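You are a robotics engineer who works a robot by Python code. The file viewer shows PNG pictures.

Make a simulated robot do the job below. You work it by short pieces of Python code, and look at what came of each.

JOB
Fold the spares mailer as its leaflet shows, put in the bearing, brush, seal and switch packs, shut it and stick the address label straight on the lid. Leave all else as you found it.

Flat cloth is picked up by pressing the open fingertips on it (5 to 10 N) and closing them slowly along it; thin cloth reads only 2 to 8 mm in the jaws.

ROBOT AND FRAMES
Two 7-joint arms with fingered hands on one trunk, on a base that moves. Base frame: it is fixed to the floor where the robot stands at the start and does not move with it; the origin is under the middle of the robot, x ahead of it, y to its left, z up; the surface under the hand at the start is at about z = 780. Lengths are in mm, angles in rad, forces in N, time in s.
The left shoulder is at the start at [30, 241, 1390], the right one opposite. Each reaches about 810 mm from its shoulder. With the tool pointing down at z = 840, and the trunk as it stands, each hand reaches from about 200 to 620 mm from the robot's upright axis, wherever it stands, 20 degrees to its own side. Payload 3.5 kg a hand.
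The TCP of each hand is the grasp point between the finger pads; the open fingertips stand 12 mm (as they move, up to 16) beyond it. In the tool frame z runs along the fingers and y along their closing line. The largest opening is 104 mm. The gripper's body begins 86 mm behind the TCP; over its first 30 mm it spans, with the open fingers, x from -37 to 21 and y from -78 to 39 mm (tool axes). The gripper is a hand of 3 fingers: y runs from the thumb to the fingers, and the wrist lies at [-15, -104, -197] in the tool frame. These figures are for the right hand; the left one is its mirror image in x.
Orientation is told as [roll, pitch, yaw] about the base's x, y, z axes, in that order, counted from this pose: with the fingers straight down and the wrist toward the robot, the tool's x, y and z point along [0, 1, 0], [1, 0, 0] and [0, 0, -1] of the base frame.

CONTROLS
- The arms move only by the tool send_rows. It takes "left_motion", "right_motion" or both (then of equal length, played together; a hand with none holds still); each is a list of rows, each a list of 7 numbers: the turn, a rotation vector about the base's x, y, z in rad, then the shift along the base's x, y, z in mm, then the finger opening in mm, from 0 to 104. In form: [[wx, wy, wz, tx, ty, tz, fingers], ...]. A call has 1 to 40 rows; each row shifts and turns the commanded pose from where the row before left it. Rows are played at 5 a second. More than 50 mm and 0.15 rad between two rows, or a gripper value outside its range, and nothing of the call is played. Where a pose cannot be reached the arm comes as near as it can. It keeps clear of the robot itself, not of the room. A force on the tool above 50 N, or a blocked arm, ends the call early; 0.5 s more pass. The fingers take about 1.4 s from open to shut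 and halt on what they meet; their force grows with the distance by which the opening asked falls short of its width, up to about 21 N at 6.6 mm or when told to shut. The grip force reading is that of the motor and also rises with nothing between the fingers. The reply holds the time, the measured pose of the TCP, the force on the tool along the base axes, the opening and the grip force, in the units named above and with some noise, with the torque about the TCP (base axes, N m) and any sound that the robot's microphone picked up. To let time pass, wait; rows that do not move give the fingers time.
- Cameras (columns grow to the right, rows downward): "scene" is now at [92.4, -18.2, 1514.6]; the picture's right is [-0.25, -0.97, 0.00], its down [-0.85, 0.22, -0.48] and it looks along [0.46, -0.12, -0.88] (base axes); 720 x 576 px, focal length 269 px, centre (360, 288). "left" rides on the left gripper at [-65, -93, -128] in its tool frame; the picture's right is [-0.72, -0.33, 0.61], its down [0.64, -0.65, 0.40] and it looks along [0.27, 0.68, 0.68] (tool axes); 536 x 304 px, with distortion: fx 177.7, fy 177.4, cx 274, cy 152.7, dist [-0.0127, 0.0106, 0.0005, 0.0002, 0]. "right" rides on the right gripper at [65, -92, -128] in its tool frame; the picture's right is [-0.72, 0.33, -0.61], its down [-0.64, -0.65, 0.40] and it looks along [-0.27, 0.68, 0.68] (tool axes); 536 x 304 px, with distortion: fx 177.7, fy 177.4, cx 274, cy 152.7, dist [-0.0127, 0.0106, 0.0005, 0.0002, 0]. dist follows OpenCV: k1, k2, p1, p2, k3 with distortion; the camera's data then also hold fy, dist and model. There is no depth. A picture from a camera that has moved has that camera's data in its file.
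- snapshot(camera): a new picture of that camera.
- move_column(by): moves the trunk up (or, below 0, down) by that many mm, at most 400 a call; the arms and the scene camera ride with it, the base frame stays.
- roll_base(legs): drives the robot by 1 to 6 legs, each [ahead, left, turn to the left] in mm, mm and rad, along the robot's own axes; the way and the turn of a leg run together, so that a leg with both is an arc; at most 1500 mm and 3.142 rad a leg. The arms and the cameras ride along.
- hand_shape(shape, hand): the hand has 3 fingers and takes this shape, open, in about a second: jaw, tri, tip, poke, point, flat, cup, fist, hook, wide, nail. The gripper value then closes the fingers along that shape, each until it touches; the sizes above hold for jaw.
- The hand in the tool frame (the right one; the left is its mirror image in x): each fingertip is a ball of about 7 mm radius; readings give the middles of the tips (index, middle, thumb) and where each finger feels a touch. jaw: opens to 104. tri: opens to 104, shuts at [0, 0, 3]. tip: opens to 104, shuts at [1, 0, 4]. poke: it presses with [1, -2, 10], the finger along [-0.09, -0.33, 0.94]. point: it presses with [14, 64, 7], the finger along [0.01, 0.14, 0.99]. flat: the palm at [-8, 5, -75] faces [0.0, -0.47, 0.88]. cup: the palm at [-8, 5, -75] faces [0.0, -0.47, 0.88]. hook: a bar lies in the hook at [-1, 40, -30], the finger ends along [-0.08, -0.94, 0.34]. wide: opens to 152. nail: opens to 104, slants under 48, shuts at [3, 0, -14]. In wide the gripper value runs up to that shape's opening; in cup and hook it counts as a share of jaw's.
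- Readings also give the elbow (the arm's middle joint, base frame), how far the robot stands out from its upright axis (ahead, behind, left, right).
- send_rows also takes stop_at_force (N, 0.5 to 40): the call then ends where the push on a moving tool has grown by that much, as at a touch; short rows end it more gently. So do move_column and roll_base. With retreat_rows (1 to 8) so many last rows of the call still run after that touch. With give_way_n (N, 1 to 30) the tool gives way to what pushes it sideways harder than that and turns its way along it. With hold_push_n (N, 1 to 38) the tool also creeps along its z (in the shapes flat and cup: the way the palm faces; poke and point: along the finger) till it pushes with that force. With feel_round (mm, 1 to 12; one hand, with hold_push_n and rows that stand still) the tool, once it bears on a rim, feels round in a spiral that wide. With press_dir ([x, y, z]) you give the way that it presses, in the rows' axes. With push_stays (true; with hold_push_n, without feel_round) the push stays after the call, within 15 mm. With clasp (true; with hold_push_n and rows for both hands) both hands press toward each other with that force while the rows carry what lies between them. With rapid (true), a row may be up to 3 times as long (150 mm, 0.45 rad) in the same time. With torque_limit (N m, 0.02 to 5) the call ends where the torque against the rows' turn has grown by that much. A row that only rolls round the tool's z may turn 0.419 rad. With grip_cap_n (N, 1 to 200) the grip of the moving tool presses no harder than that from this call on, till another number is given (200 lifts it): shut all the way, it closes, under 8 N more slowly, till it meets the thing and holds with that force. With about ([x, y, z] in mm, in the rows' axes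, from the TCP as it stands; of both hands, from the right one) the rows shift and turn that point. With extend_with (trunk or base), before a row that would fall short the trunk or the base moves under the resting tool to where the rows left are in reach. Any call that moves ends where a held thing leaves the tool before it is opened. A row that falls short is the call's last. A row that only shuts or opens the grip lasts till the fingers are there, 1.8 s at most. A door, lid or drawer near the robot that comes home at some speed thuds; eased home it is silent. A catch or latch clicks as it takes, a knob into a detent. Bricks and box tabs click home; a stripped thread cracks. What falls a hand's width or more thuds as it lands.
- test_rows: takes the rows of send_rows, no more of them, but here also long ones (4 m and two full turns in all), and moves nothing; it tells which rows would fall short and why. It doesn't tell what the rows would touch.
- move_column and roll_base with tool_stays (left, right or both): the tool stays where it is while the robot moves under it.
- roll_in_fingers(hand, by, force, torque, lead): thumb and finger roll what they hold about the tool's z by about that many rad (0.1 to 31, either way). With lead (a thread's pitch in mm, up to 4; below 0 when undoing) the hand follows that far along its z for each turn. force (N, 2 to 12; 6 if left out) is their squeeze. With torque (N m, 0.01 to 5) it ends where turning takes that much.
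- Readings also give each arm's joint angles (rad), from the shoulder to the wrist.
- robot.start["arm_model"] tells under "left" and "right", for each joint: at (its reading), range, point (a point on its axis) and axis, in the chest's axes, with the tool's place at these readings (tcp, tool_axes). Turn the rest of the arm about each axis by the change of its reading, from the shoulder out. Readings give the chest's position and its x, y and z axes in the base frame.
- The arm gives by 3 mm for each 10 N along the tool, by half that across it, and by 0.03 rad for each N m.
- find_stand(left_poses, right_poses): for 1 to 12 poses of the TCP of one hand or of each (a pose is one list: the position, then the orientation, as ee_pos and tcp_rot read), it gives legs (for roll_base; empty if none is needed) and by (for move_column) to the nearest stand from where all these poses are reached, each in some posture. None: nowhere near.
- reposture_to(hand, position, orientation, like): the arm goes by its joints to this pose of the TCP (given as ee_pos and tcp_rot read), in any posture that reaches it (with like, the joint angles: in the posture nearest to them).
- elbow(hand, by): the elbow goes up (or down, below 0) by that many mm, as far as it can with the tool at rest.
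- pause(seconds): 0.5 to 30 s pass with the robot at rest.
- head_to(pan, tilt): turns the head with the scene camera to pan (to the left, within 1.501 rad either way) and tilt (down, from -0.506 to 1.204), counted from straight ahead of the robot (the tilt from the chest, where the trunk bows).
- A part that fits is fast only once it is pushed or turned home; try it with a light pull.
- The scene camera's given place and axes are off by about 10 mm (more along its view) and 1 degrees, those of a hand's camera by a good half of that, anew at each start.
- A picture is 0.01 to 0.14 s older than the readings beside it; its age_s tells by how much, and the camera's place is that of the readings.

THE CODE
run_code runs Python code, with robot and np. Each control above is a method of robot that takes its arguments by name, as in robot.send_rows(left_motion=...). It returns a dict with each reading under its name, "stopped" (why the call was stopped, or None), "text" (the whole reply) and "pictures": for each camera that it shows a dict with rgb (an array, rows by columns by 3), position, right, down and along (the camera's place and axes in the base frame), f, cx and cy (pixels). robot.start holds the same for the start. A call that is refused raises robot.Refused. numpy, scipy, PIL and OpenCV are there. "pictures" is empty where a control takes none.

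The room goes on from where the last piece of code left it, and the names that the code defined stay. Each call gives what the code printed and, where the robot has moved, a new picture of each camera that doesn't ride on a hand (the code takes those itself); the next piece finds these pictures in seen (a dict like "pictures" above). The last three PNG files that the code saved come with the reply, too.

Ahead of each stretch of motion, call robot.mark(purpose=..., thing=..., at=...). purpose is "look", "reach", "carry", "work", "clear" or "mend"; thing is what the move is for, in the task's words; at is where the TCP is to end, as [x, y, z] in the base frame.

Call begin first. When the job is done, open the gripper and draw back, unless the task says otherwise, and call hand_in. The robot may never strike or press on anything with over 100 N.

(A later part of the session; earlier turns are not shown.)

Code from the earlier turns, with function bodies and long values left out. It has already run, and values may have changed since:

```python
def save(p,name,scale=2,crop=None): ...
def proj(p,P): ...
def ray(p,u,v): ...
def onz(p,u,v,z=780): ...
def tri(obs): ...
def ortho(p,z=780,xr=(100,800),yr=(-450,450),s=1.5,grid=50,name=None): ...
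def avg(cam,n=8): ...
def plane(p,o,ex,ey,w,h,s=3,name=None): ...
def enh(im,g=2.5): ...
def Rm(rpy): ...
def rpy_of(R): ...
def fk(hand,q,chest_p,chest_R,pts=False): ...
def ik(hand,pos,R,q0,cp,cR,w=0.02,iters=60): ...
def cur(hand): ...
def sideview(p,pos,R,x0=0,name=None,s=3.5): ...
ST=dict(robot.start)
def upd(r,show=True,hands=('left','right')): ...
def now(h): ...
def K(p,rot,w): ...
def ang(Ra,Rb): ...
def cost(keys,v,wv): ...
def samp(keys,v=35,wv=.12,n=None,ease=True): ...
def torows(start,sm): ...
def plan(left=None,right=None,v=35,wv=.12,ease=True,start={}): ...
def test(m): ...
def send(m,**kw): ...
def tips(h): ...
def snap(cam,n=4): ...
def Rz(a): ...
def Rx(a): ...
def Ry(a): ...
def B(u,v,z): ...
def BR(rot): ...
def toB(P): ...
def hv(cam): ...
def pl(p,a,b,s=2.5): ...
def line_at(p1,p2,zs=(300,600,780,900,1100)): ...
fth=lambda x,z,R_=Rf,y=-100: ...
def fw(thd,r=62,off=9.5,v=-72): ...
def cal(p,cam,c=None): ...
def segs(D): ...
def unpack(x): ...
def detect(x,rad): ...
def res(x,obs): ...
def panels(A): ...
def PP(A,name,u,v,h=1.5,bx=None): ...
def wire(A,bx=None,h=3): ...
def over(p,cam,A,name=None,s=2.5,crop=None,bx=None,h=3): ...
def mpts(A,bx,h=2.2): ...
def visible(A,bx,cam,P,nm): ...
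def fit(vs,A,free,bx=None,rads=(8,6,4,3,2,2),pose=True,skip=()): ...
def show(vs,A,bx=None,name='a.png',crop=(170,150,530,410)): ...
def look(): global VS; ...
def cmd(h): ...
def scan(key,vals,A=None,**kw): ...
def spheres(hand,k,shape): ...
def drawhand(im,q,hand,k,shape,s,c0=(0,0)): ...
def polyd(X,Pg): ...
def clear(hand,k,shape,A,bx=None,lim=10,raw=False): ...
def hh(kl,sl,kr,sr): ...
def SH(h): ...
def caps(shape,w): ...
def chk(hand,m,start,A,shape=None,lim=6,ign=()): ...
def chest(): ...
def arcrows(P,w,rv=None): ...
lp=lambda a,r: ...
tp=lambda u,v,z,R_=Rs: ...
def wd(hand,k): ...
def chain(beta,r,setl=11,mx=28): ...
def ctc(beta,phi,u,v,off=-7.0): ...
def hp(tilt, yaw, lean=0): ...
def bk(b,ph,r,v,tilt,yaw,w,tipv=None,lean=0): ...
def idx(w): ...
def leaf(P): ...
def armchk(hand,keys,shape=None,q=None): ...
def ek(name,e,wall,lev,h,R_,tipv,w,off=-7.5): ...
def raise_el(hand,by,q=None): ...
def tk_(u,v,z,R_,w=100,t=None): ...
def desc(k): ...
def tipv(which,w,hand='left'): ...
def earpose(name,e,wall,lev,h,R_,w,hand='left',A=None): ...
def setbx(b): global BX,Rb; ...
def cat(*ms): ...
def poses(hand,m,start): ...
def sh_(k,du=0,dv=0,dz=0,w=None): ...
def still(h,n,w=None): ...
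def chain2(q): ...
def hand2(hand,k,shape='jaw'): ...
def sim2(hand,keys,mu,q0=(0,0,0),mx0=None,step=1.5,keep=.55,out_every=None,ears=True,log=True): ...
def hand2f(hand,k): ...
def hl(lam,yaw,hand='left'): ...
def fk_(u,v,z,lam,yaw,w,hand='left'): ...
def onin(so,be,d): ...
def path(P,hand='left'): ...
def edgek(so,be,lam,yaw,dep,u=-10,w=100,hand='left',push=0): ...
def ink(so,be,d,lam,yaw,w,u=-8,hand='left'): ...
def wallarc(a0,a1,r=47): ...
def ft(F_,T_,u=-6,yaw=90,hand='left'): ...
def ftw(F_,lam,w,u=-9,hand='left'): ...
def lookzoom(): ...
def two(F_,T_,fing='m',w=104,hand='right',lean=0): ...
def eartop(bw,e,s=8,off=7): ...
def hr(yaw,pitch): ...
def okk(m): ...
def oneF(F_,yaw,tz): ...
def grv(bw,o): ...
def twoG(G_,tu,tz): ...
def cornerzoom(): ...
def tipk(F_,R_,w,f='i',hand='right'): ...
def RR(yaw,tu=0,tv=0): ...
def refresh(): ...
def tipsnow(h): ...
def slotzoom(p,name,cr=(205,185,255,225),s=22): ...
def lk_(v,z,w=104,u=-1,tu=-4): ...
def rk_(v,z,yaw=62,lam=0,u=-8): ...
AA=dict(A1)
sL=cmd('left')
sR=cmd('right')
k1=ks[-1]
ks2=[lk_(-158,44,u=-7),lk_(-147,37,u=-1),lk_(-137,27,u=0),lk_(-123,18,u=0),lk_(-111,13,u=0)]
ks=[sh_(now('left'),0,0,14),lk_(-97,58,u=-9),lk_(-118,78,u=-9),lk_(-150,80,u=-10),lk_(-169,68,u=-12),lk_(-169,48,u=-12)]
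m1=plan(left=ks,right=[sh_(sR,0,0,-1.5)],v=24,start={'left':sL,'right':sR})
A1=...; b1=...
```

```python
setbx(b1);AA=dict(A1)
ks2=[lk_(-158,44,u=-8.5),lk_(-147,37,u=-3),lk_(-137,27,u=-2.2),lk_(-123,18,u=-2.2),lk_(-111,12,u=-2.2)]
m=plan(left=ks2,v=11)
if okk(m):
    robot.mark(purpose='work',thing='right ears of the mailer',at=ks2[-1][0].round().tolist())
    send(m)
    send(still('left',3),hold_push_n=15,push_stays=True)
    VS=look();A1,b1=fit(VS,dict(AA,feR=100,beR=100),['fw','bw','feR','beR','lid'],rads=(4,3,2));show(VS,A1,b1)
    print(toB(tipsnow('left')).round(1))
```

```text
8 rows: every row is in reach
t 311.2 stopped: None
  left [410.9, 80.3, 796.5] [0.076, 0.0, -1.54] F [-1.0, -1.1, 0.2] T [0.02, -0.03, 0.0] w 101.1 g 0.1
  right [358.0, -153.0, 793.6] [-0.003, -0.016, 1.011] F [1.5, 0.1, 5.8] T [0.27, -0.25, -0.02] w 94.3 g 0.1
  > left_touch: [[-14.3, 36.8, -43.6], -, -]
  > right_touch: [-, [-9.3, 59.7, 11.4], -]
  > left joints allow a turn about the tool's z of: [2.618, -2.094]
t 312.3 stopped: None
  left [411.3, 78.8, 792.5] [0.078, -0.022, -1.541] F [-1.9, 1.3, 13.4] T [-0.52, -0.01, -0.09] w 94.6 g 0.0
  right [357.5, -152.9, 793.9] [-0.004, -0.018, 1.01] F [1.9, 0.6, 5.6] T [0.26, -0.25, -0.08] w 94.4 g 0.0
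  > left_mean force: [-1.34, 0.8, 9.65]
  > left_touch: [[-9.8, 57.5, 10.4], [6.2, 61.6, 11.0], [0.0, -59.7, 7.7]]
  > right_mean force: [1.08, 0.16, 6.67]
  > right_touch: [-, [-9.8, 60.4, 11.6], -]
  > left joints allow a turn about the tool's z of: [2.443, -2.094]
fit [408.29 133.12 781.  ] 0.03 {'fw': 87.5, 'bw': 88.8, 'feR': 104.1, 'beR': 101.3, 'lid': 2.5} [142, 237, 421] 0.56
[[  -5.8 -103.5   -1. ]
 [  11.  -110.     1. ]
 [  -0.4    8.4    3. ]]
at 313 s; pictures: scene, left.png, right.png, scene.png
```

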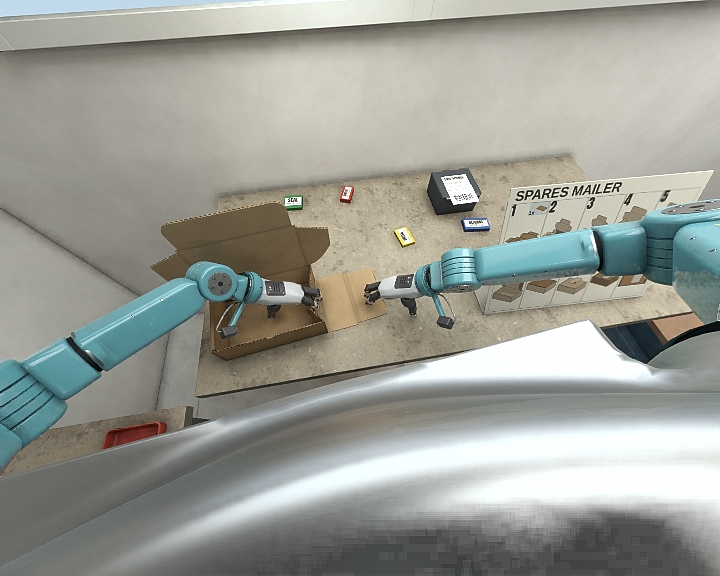

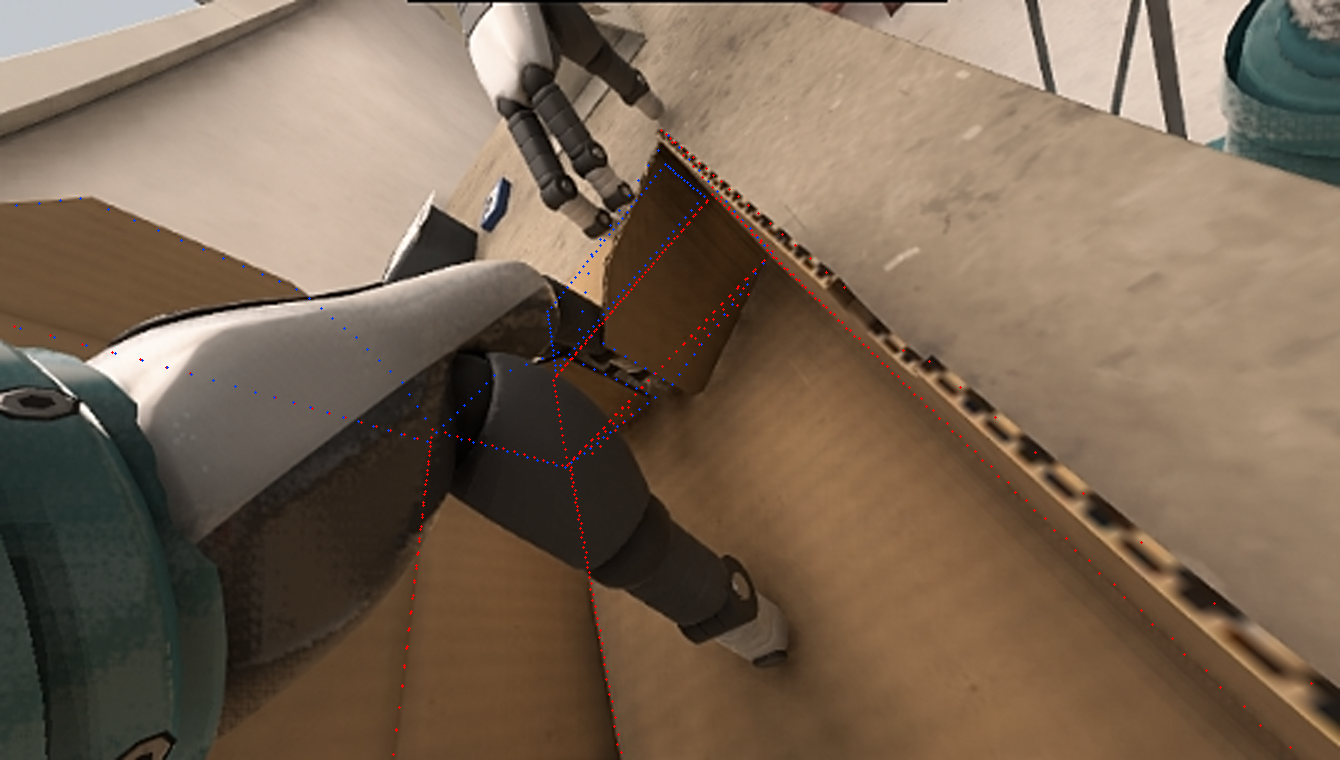

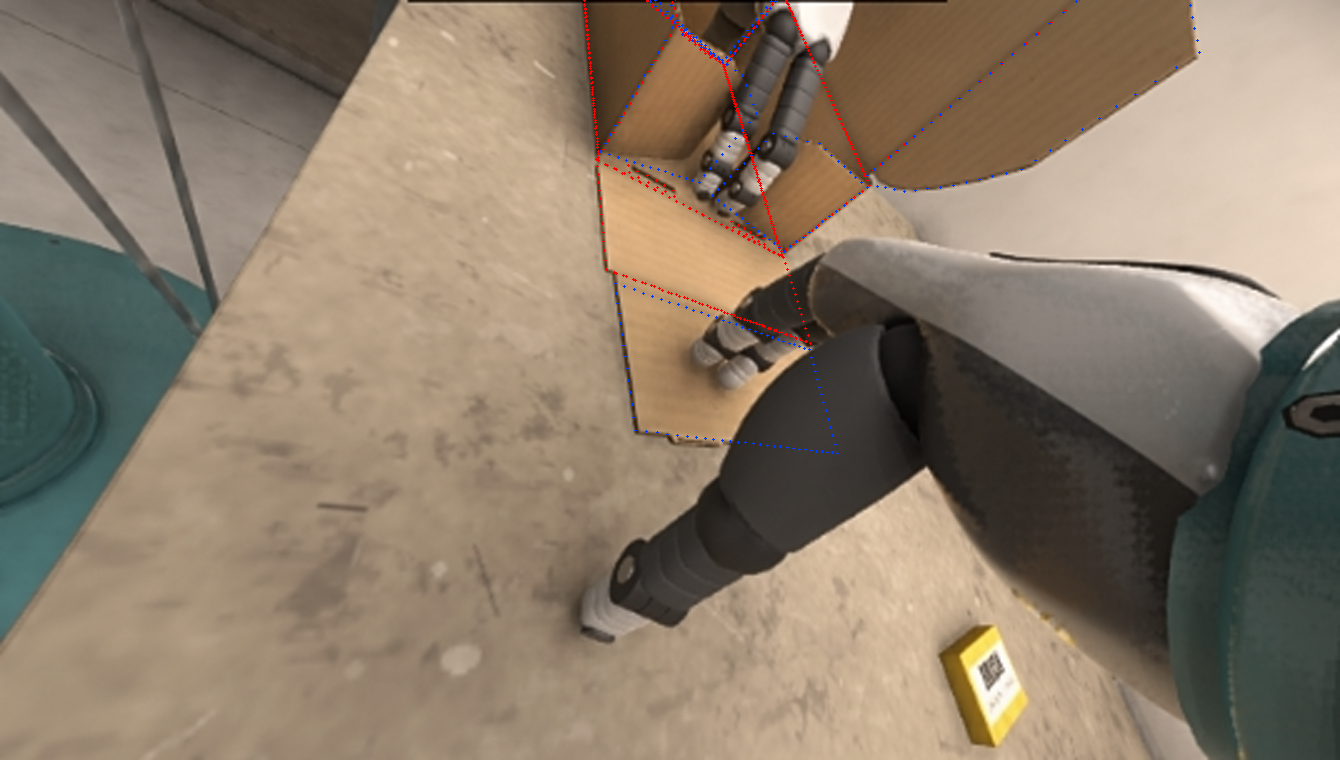

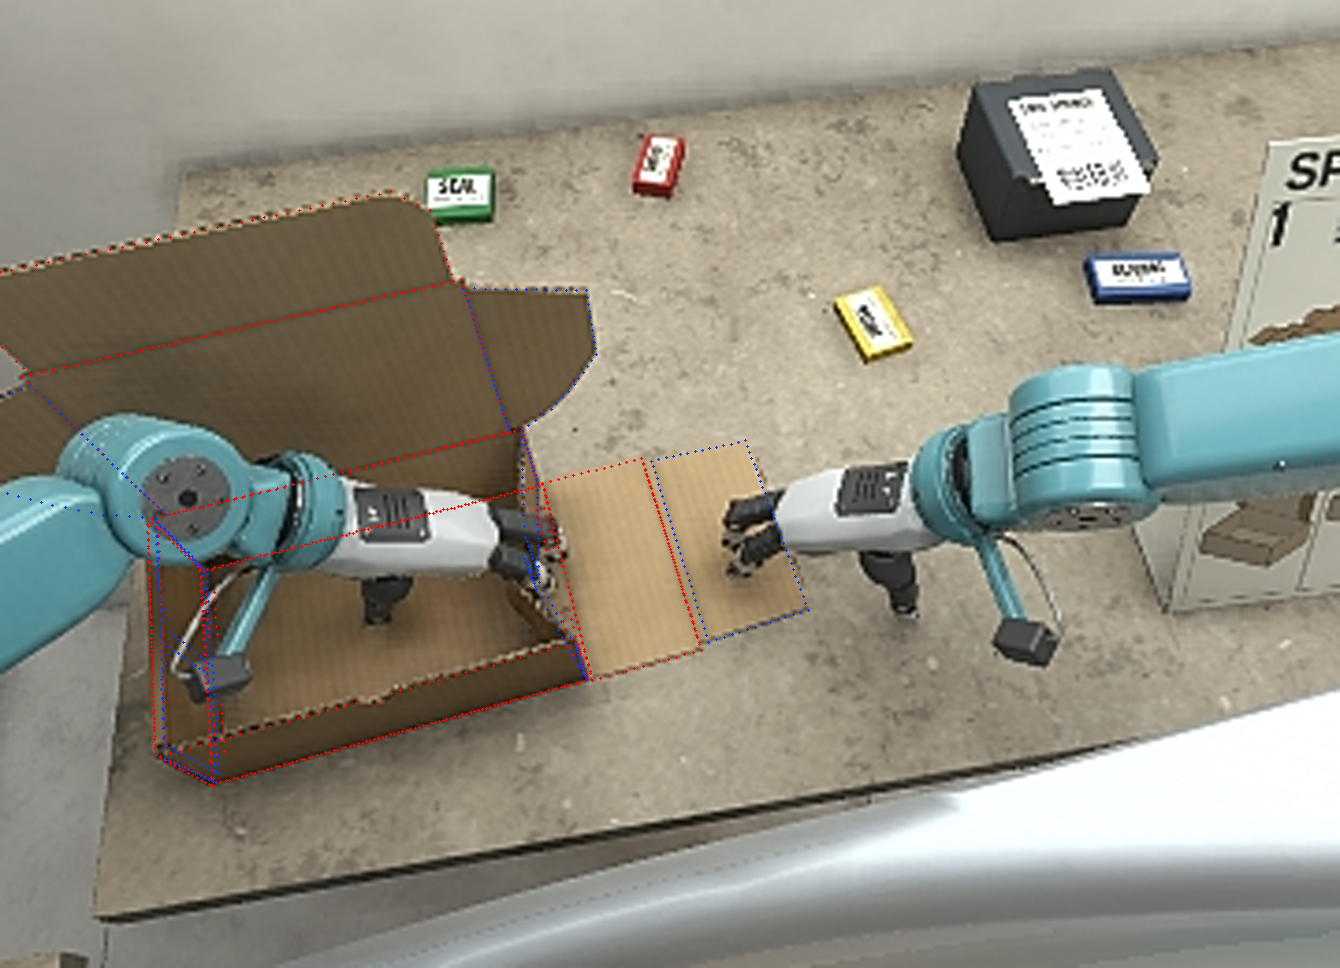

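```python
AA=dict(AA,feR=116,beR=101)
sR=cmd('right');print(desc(sR),desc(now('right')))
Y=55
ka=fk_(-28,245,19,-2,Y,100,'right');kb=fk_(-14,284,18,-3,Y,100,'right');kc=fk_(-10,287,8,-3,Y,100,'right');kd=fk_(-10,283,6.3,-3,Y,100,'right');ke=fk_(-10,273.5,6.3,-3,Y,100,'right')
m=plan(right=[sh_(now('right'),0,0,4),ka,kb,kc],v=17,start={'right':sR})
m2=plan(right=[kd,ke],v=5,start={'right':kc},ease=False)
mm=cat(m,m2)
print(armchk('right',[kb,kc,ke]));chk('right',mm,sR,AA,'jaw',lim=3)
if okk(mm):
    robot.mark(purpose='reach',thing='right side wall of the mailer',at=ke[0].round().tolist())
    send(mm)
    VS=look();A1,b1=fit(VS,AA,['fw','bw','feR','beR','soR','siR'],rads=(4,3,2));show(VS,A1,b1)
    print(toB(tipsnow('right')).round(1))
```

```text
([-62.1, -285.2, 8.8], [-0.0, -1.0, 56.0], 100.0) ([-59.9, -283.8, 12.9], [-0.0, -1.0, 56.0], 100.0)
[(397.8, 67), (407.9, 59), (407.4, 71)]
  row 5 right {'table': (1.0, [-11, 57, 4])}
  row 6 right {'table': (-0.7, [-11, 57, 4])}
  row 7 right {'siR': (-0.1, [6, 57, 3]), 'table': (-0.7, [-11, 57, 4])}
  row 8 right {'siR': (-2.9, [6, 57, 3]), 'table': (-0.7, [-11, 57, 4])}
9 rows: every row is in reach
t 315.1 stopped: None
  left [410.6, 76.2, 792.2] [0.075, -0.026, -1.543] F [-1.5, -0.5, 14.7] T [-0.59, 0.15, -0.07] w 96.7 g 0.1
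  right [381.5, -193.5, 795.5] [-0.027, 0.054, 0.989] F [0.5, -4.1, 3.1] T [0.08, -0.09, -0.1] w 94.5 g 0.0
  > left_touch: [[-9.1, 53.9, 11.4], -, [-0.7, -58.7, 7.4]]
  > right_touch: [[8.7, 58.8, 8.2], -, -]
  > right joints allow a turn about the tool's z of: [2.269, -0.175]
fit [408.24 136.48 781.  ] 0.0488 {'fw': 87.7, 'bw': 89.2, 'feR': 116.6, 'beR': 97.7, 'soR': -0.7, 'siR': 3.3} [150, 145, 423] 0.58
[[ -11.1 -275.4    6. ]
 [   3.8 -280.9    6. ]
 [ -71.  -370.6   14. ]]
at 326 s; pictures: scene, left.png, right.png, scene.png
```

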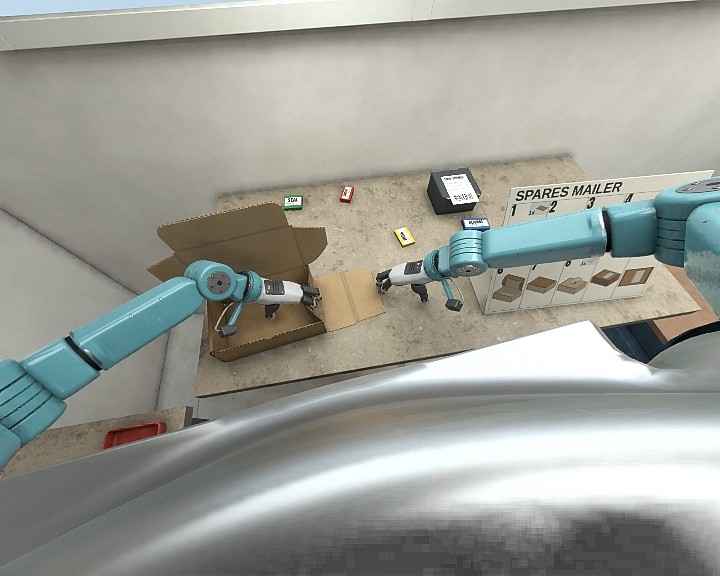

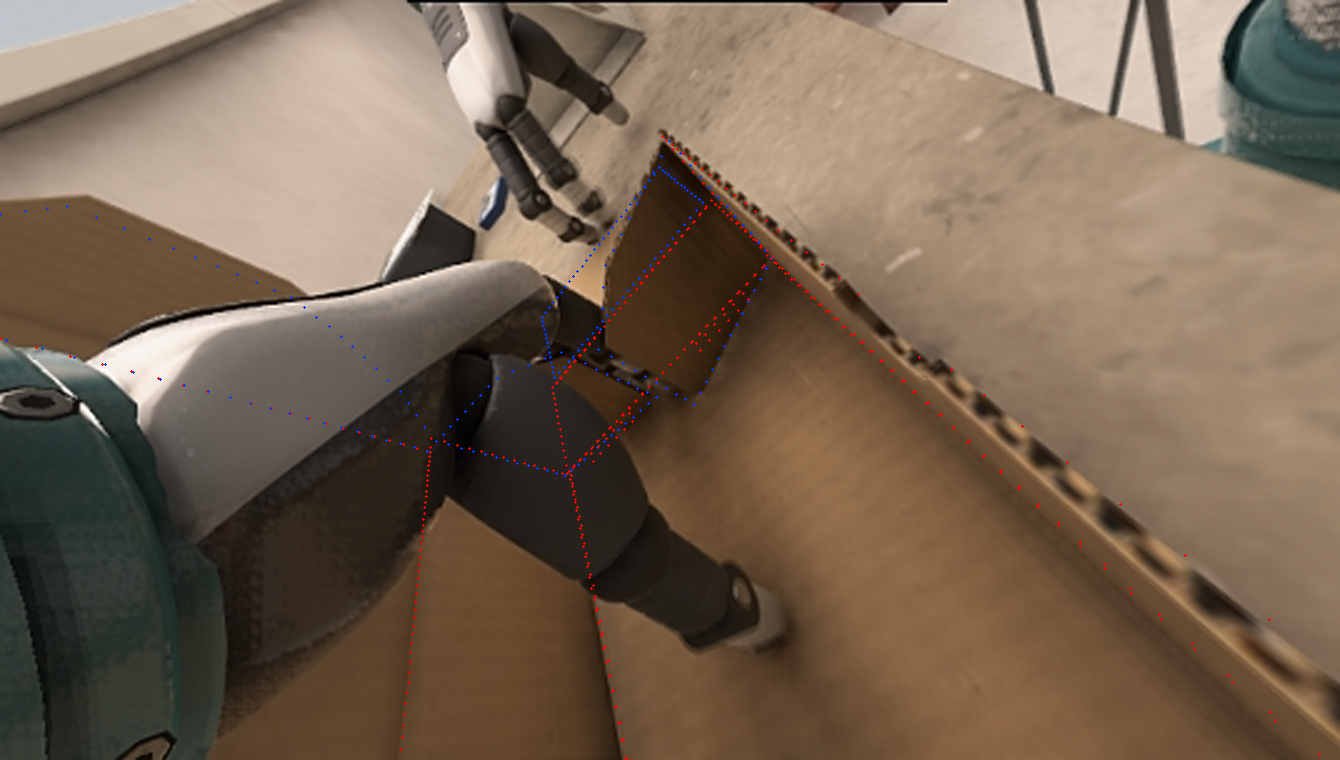

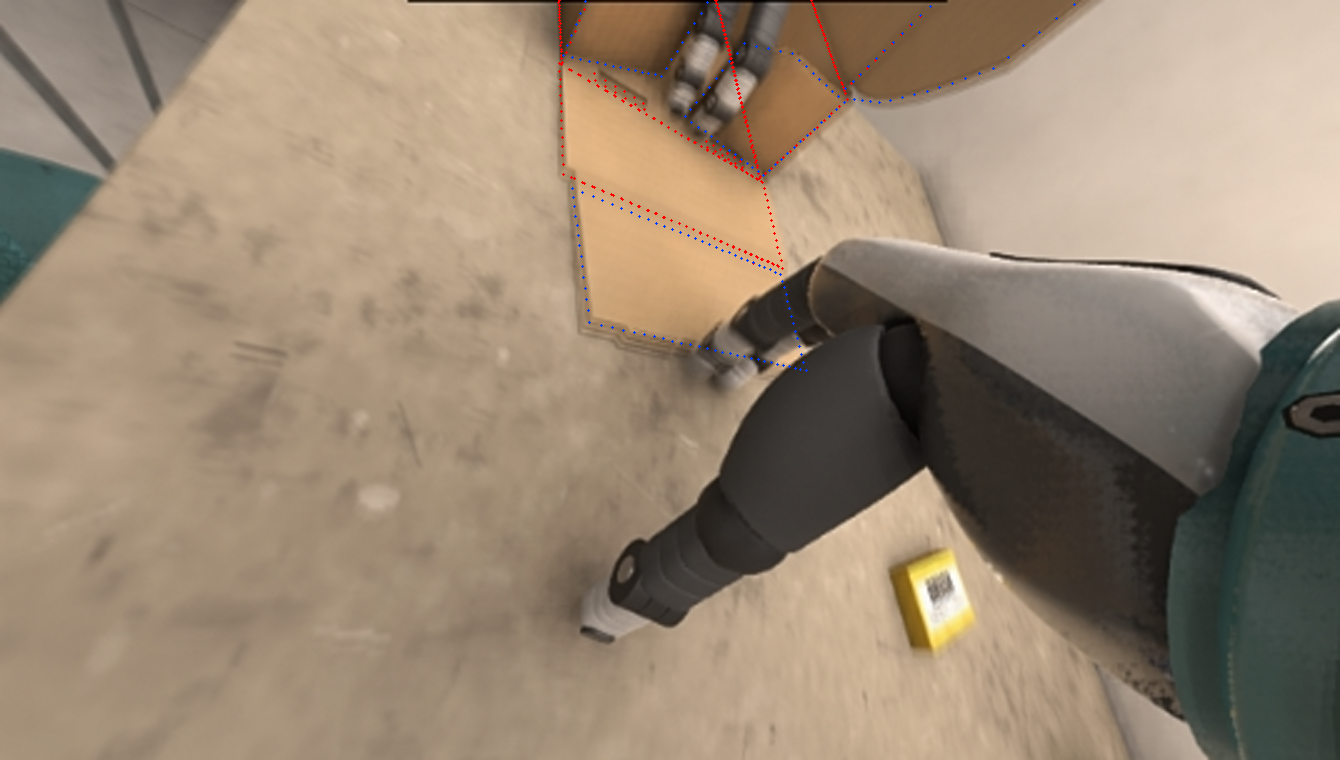

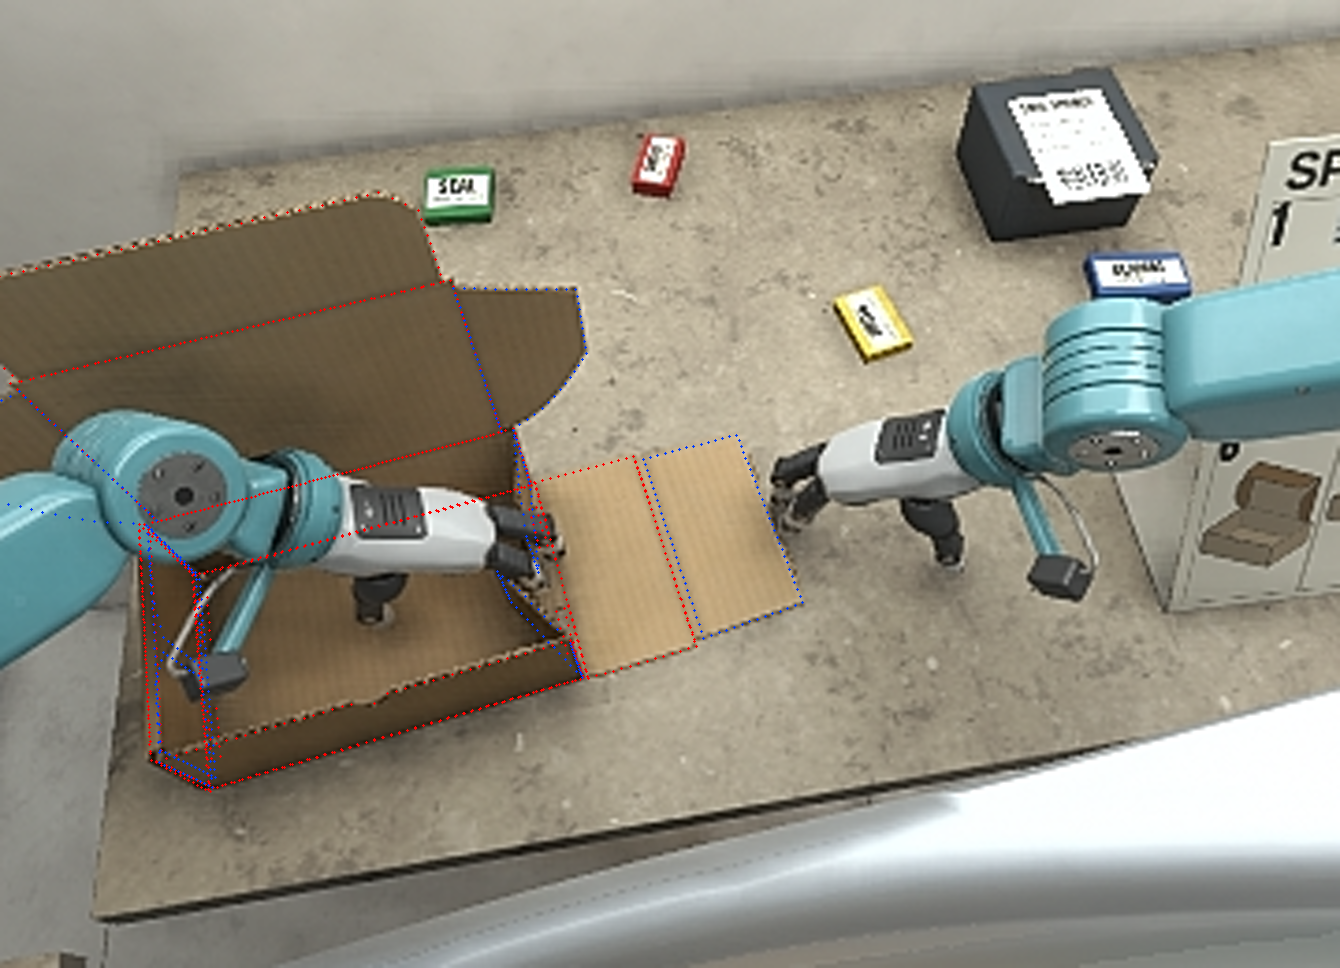

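```python
r=upd(robot.pause(seconds=0.5))
print(ST['right_joint angles'],ST['right_elbow'] if 'right_elbow' in ST else None)
p1=robot.snapshot(camera='right')['pictures']['right'];p2=robot.snapshot(camera='right')['pictures']['right']
print(p1['position'],p2['position'],np.abs(p1['rgb'].astype(float)-p2['rgb']).mean())
save(p2,'r.png',2.5)
print(toB(tipsnow('right')).round(1),toB(tips('right')).round(1),toB(tips('left')).round(1))
```

```text
t 328.1 stopped: None
  left [410.4, 78.3, 794.6] [0.076, -0.026, -1.538] F [0.6, 1.3, 13.9] T [-0.69, 0.1, 0.03] w 88.2 g 0.0
  right [381.5, -194.3, 795.4] [-0.029, 0.058, 0.99] F [-1.7, -6.0, 2.5] T [0.11, -0.12, -0.1] w 94.5 g 0.0
  > left_mean force: [0.43, 2.26, 14.16]
  > left_touch: [[-9.5, 52.8, 11.4], -, [-4.9, -60.6, 8.0]]
  > right_mean force: [-1.15, -6.46, 2.52]
  > right_touch: [[9.9, 63.9, 5.6], [-6.6, 59.8, 11.0], -]
[1.07, 0.927, -1.824, 1.794, 0.801, -0.419, 0.241] [215.0, -465.8, 1162.2]
[ 278.2 -226.2  926.9] [ 277.6 -224.4  927. ] 5.6933506808064935
[[ -12.  -274.4    5. ]
 [   3.7 -281.9    6. ]
 [ -71.  -370.6   14. ]] [[  -8.1 -275.7    7.6]
 [   4.3 -286.6    7.8]
 [ -70.  -372.1   15.1]] [[  -5.4 -102.1    9.5]
 [  12.  -114.2   12.1]
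 [  -0.7   -0.2   11.3]]
at 331 s; pictures: scene, r.png
```

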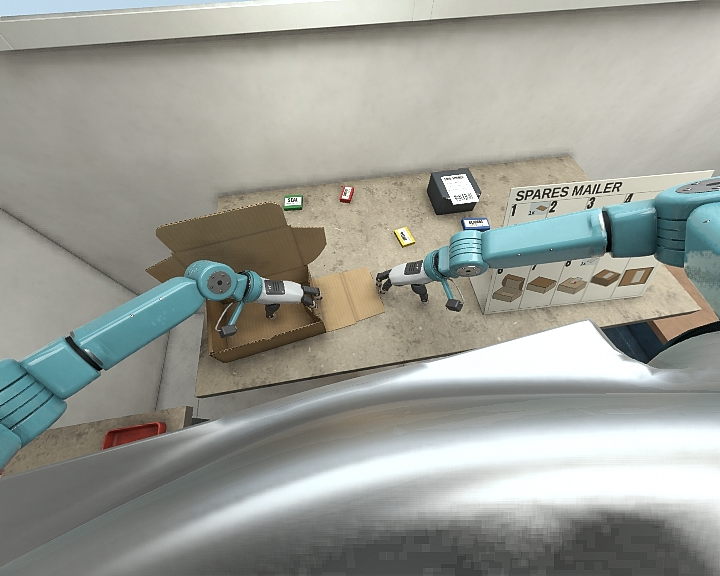

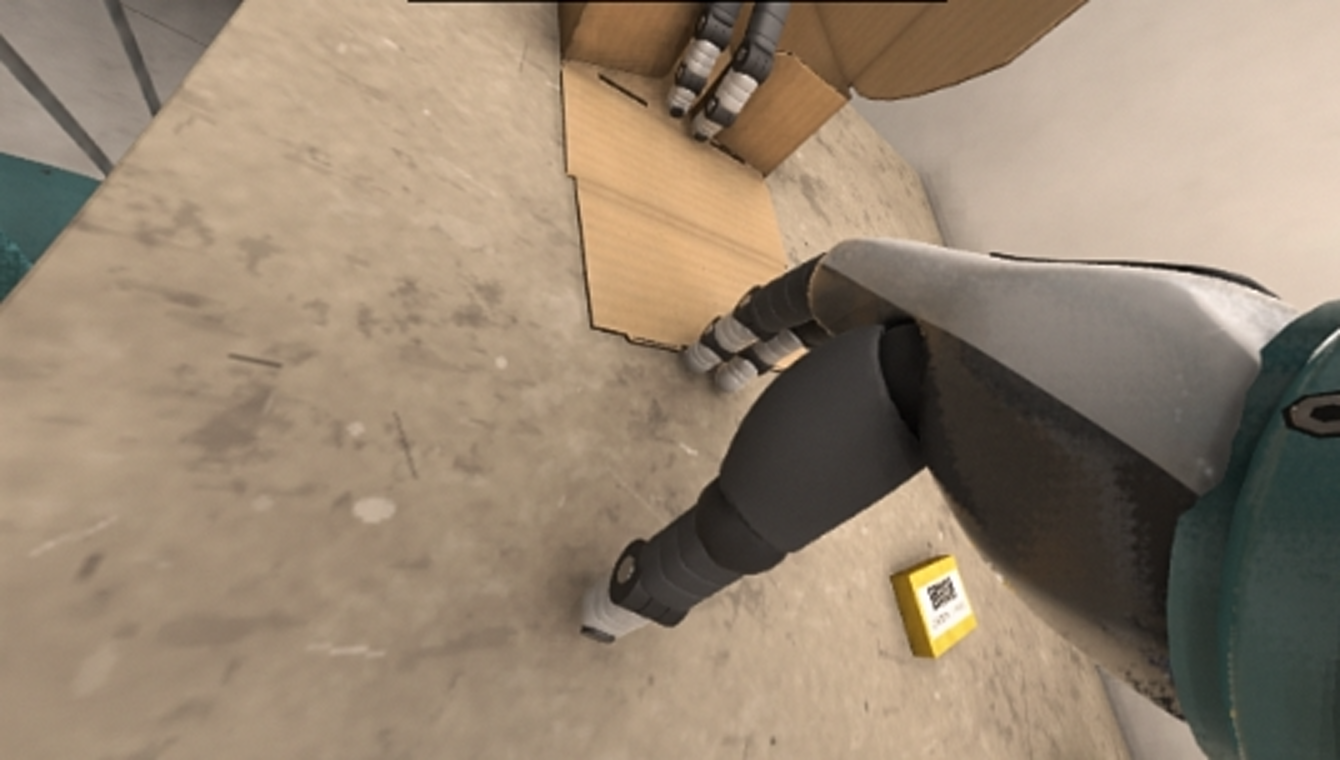

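```python
ps=robot.snapshot(camera='scene')['pictures']['scene']
A1,b1=fit([(ps,'scene')],AA,[],bx=b1,rads=(3,2));setbx(b1)
sR=cmd('right');print(desc(sR))
ks=[edgek(so,be,lam,Y,dep,u=-10,hand='right',push=pu) for so,be,lam,dep,pu in[(0,0,-3,-4,4),(2,2,-2,-4,5),(6,4,0,-4,5),(12,6,4,-3,5)]]
for k in ks: print(desc(k),toB(k[0]+k[1]@tipv('i',100,'right')).round(1))
m=plan(right=ks,v=8,start={'right':sR})
if okk(m):
    robot.mark(purpose='work',thing='right side wall of the mailer',at=ks[-1][0].round().tolist())
    send(m)
    VS=[(robot.snapshot(camera=c)['pictures'][c],c) for c in('left','right','scene')]
    show(VS,dict(AA,soR=12,spR=6,siR=6))
```

```text
fit [407.34 138.14 781.  ] 0.0577 {} [422] 0.51
([-46.4, -328.2, 12.9], [-2.0, 3.0, 53.0], 100.0)
([-37.8, -318.1, 11.1], [-2.0, 2.0, 55.0], 100.0) [ -10.  -268.2    5. ]
([-37.8, -311.8, 20.6], [-1.0, 2.0, 55.0], 100.0) [ -10.  -261.8   15.4]
([-37.8, -309.3, 35.0], [0.0, 0.0, 55.0], 100.0) [ -10.  -259.2   31.5]
([-37.8, -305.5, 51.7], [2.0, -3.0, 55.0], 100.0) [ -10.  -255.3   51.7]
9 rows: every row is in reach
t 337.9 stopped: None
  left [411.4, 81.4, 794.9] [0.076, -0.022, -1.538] F [1.0, 7.5, 15.6] T [-0.6, 0.1, -0.05] w 92.8 g 0.0
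  right [388.9, -169.8, 834.7] [0.043, -0.067, 1.012] F [-2.7, -8.7, 6.4] T [0.45, -0.18, -0.08] w 97.0 g 0.0
  > left_touch: [[-9.1, 46.6, 12.0], -, -]
  > right_touch: [[14.1, 73.1, 3.4], -, -]
  > right joints allow a turn about the tool's z of: [2.094, 0.0]
at 340 s; pictures: scene, left.png, right.png, scene.png
```

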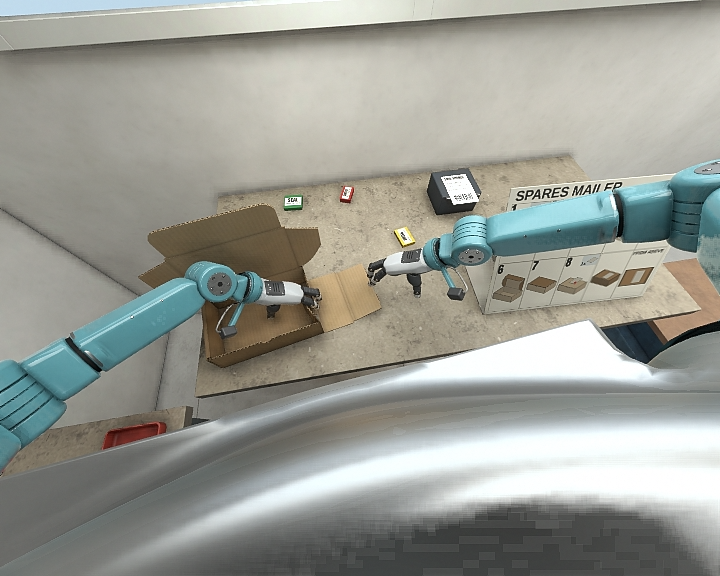

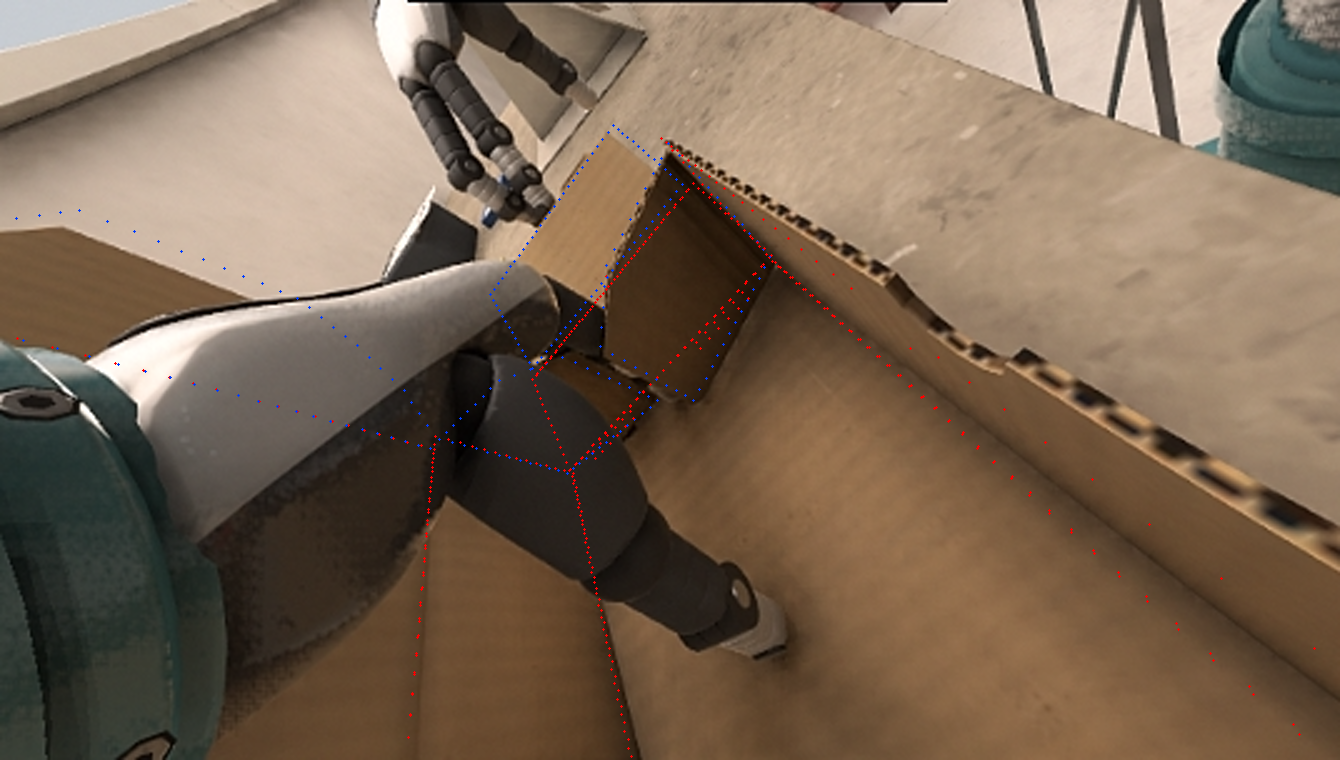

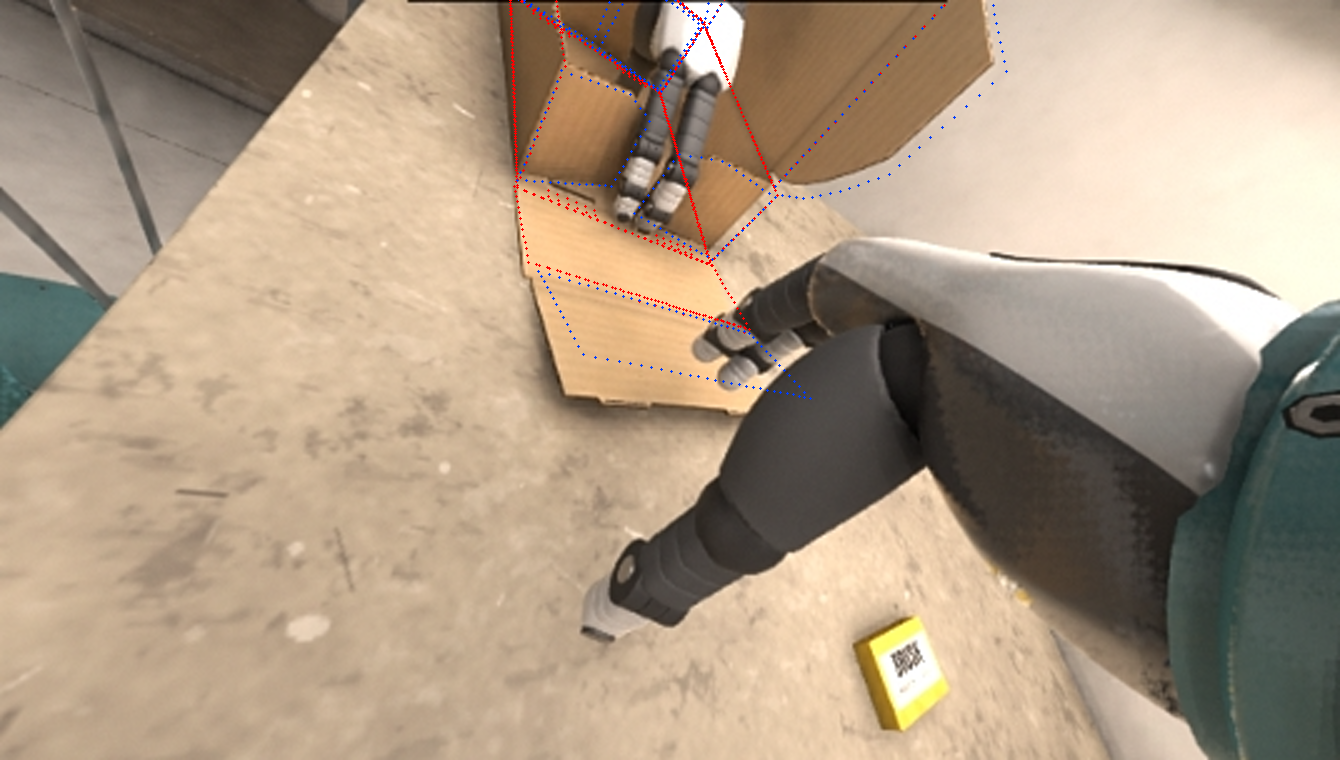

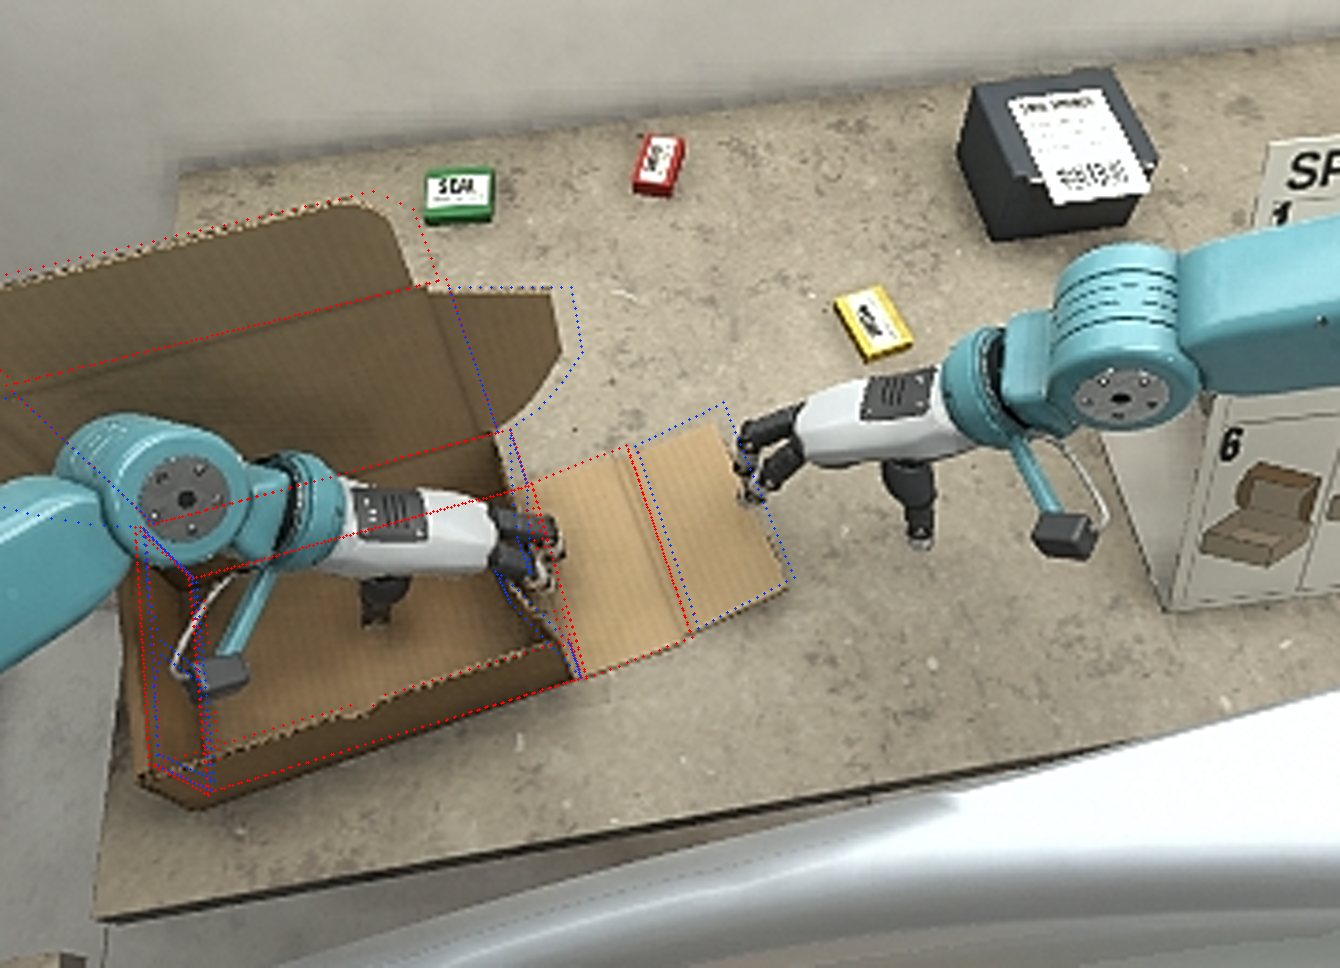

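```python
VS=look()
A1,b1=fit(VS,dict(AA,soR=8,spR=2,siR=2),['fw','bw','feR','beR','soR','spR','siR','lid'],bx=dict(c=np.array([404,144,781.]),yaw=0.11),rads=(6,4,3,2))
show(VS,A1,b1)
setbx(b1)
print(toB(PP(A1,'siR',0,-271.7)).round(1))
print(toB(tipsnow('right')).round(1),toB(tipsnow('left')).round(1))
```

```text
fit [402.14 147.14 781.  ] 0.1013 {'fw': 87.6, 'bw': 89.0, 'feR': 109.9, 'beR': 90.9, 'soR': 2.6, 'spR': 29.8, 'siR': -25.4, 'lid': 2.6} [147, 314, 415] 0.59
[  -0.  -270.1   16.9]
[[ -16.9 -263.8   51. ]
 [  -1.9 -274.4   50. ]
 [ -80.9 -358.8   47. ]] [[  -8.2 -118.9    0. ]
 [   8.3 -124.6    1. ]
 [   5.1   -7.7    3. ]]
at 340 s; pictures: scene, left.png, right.png, scene.png
```

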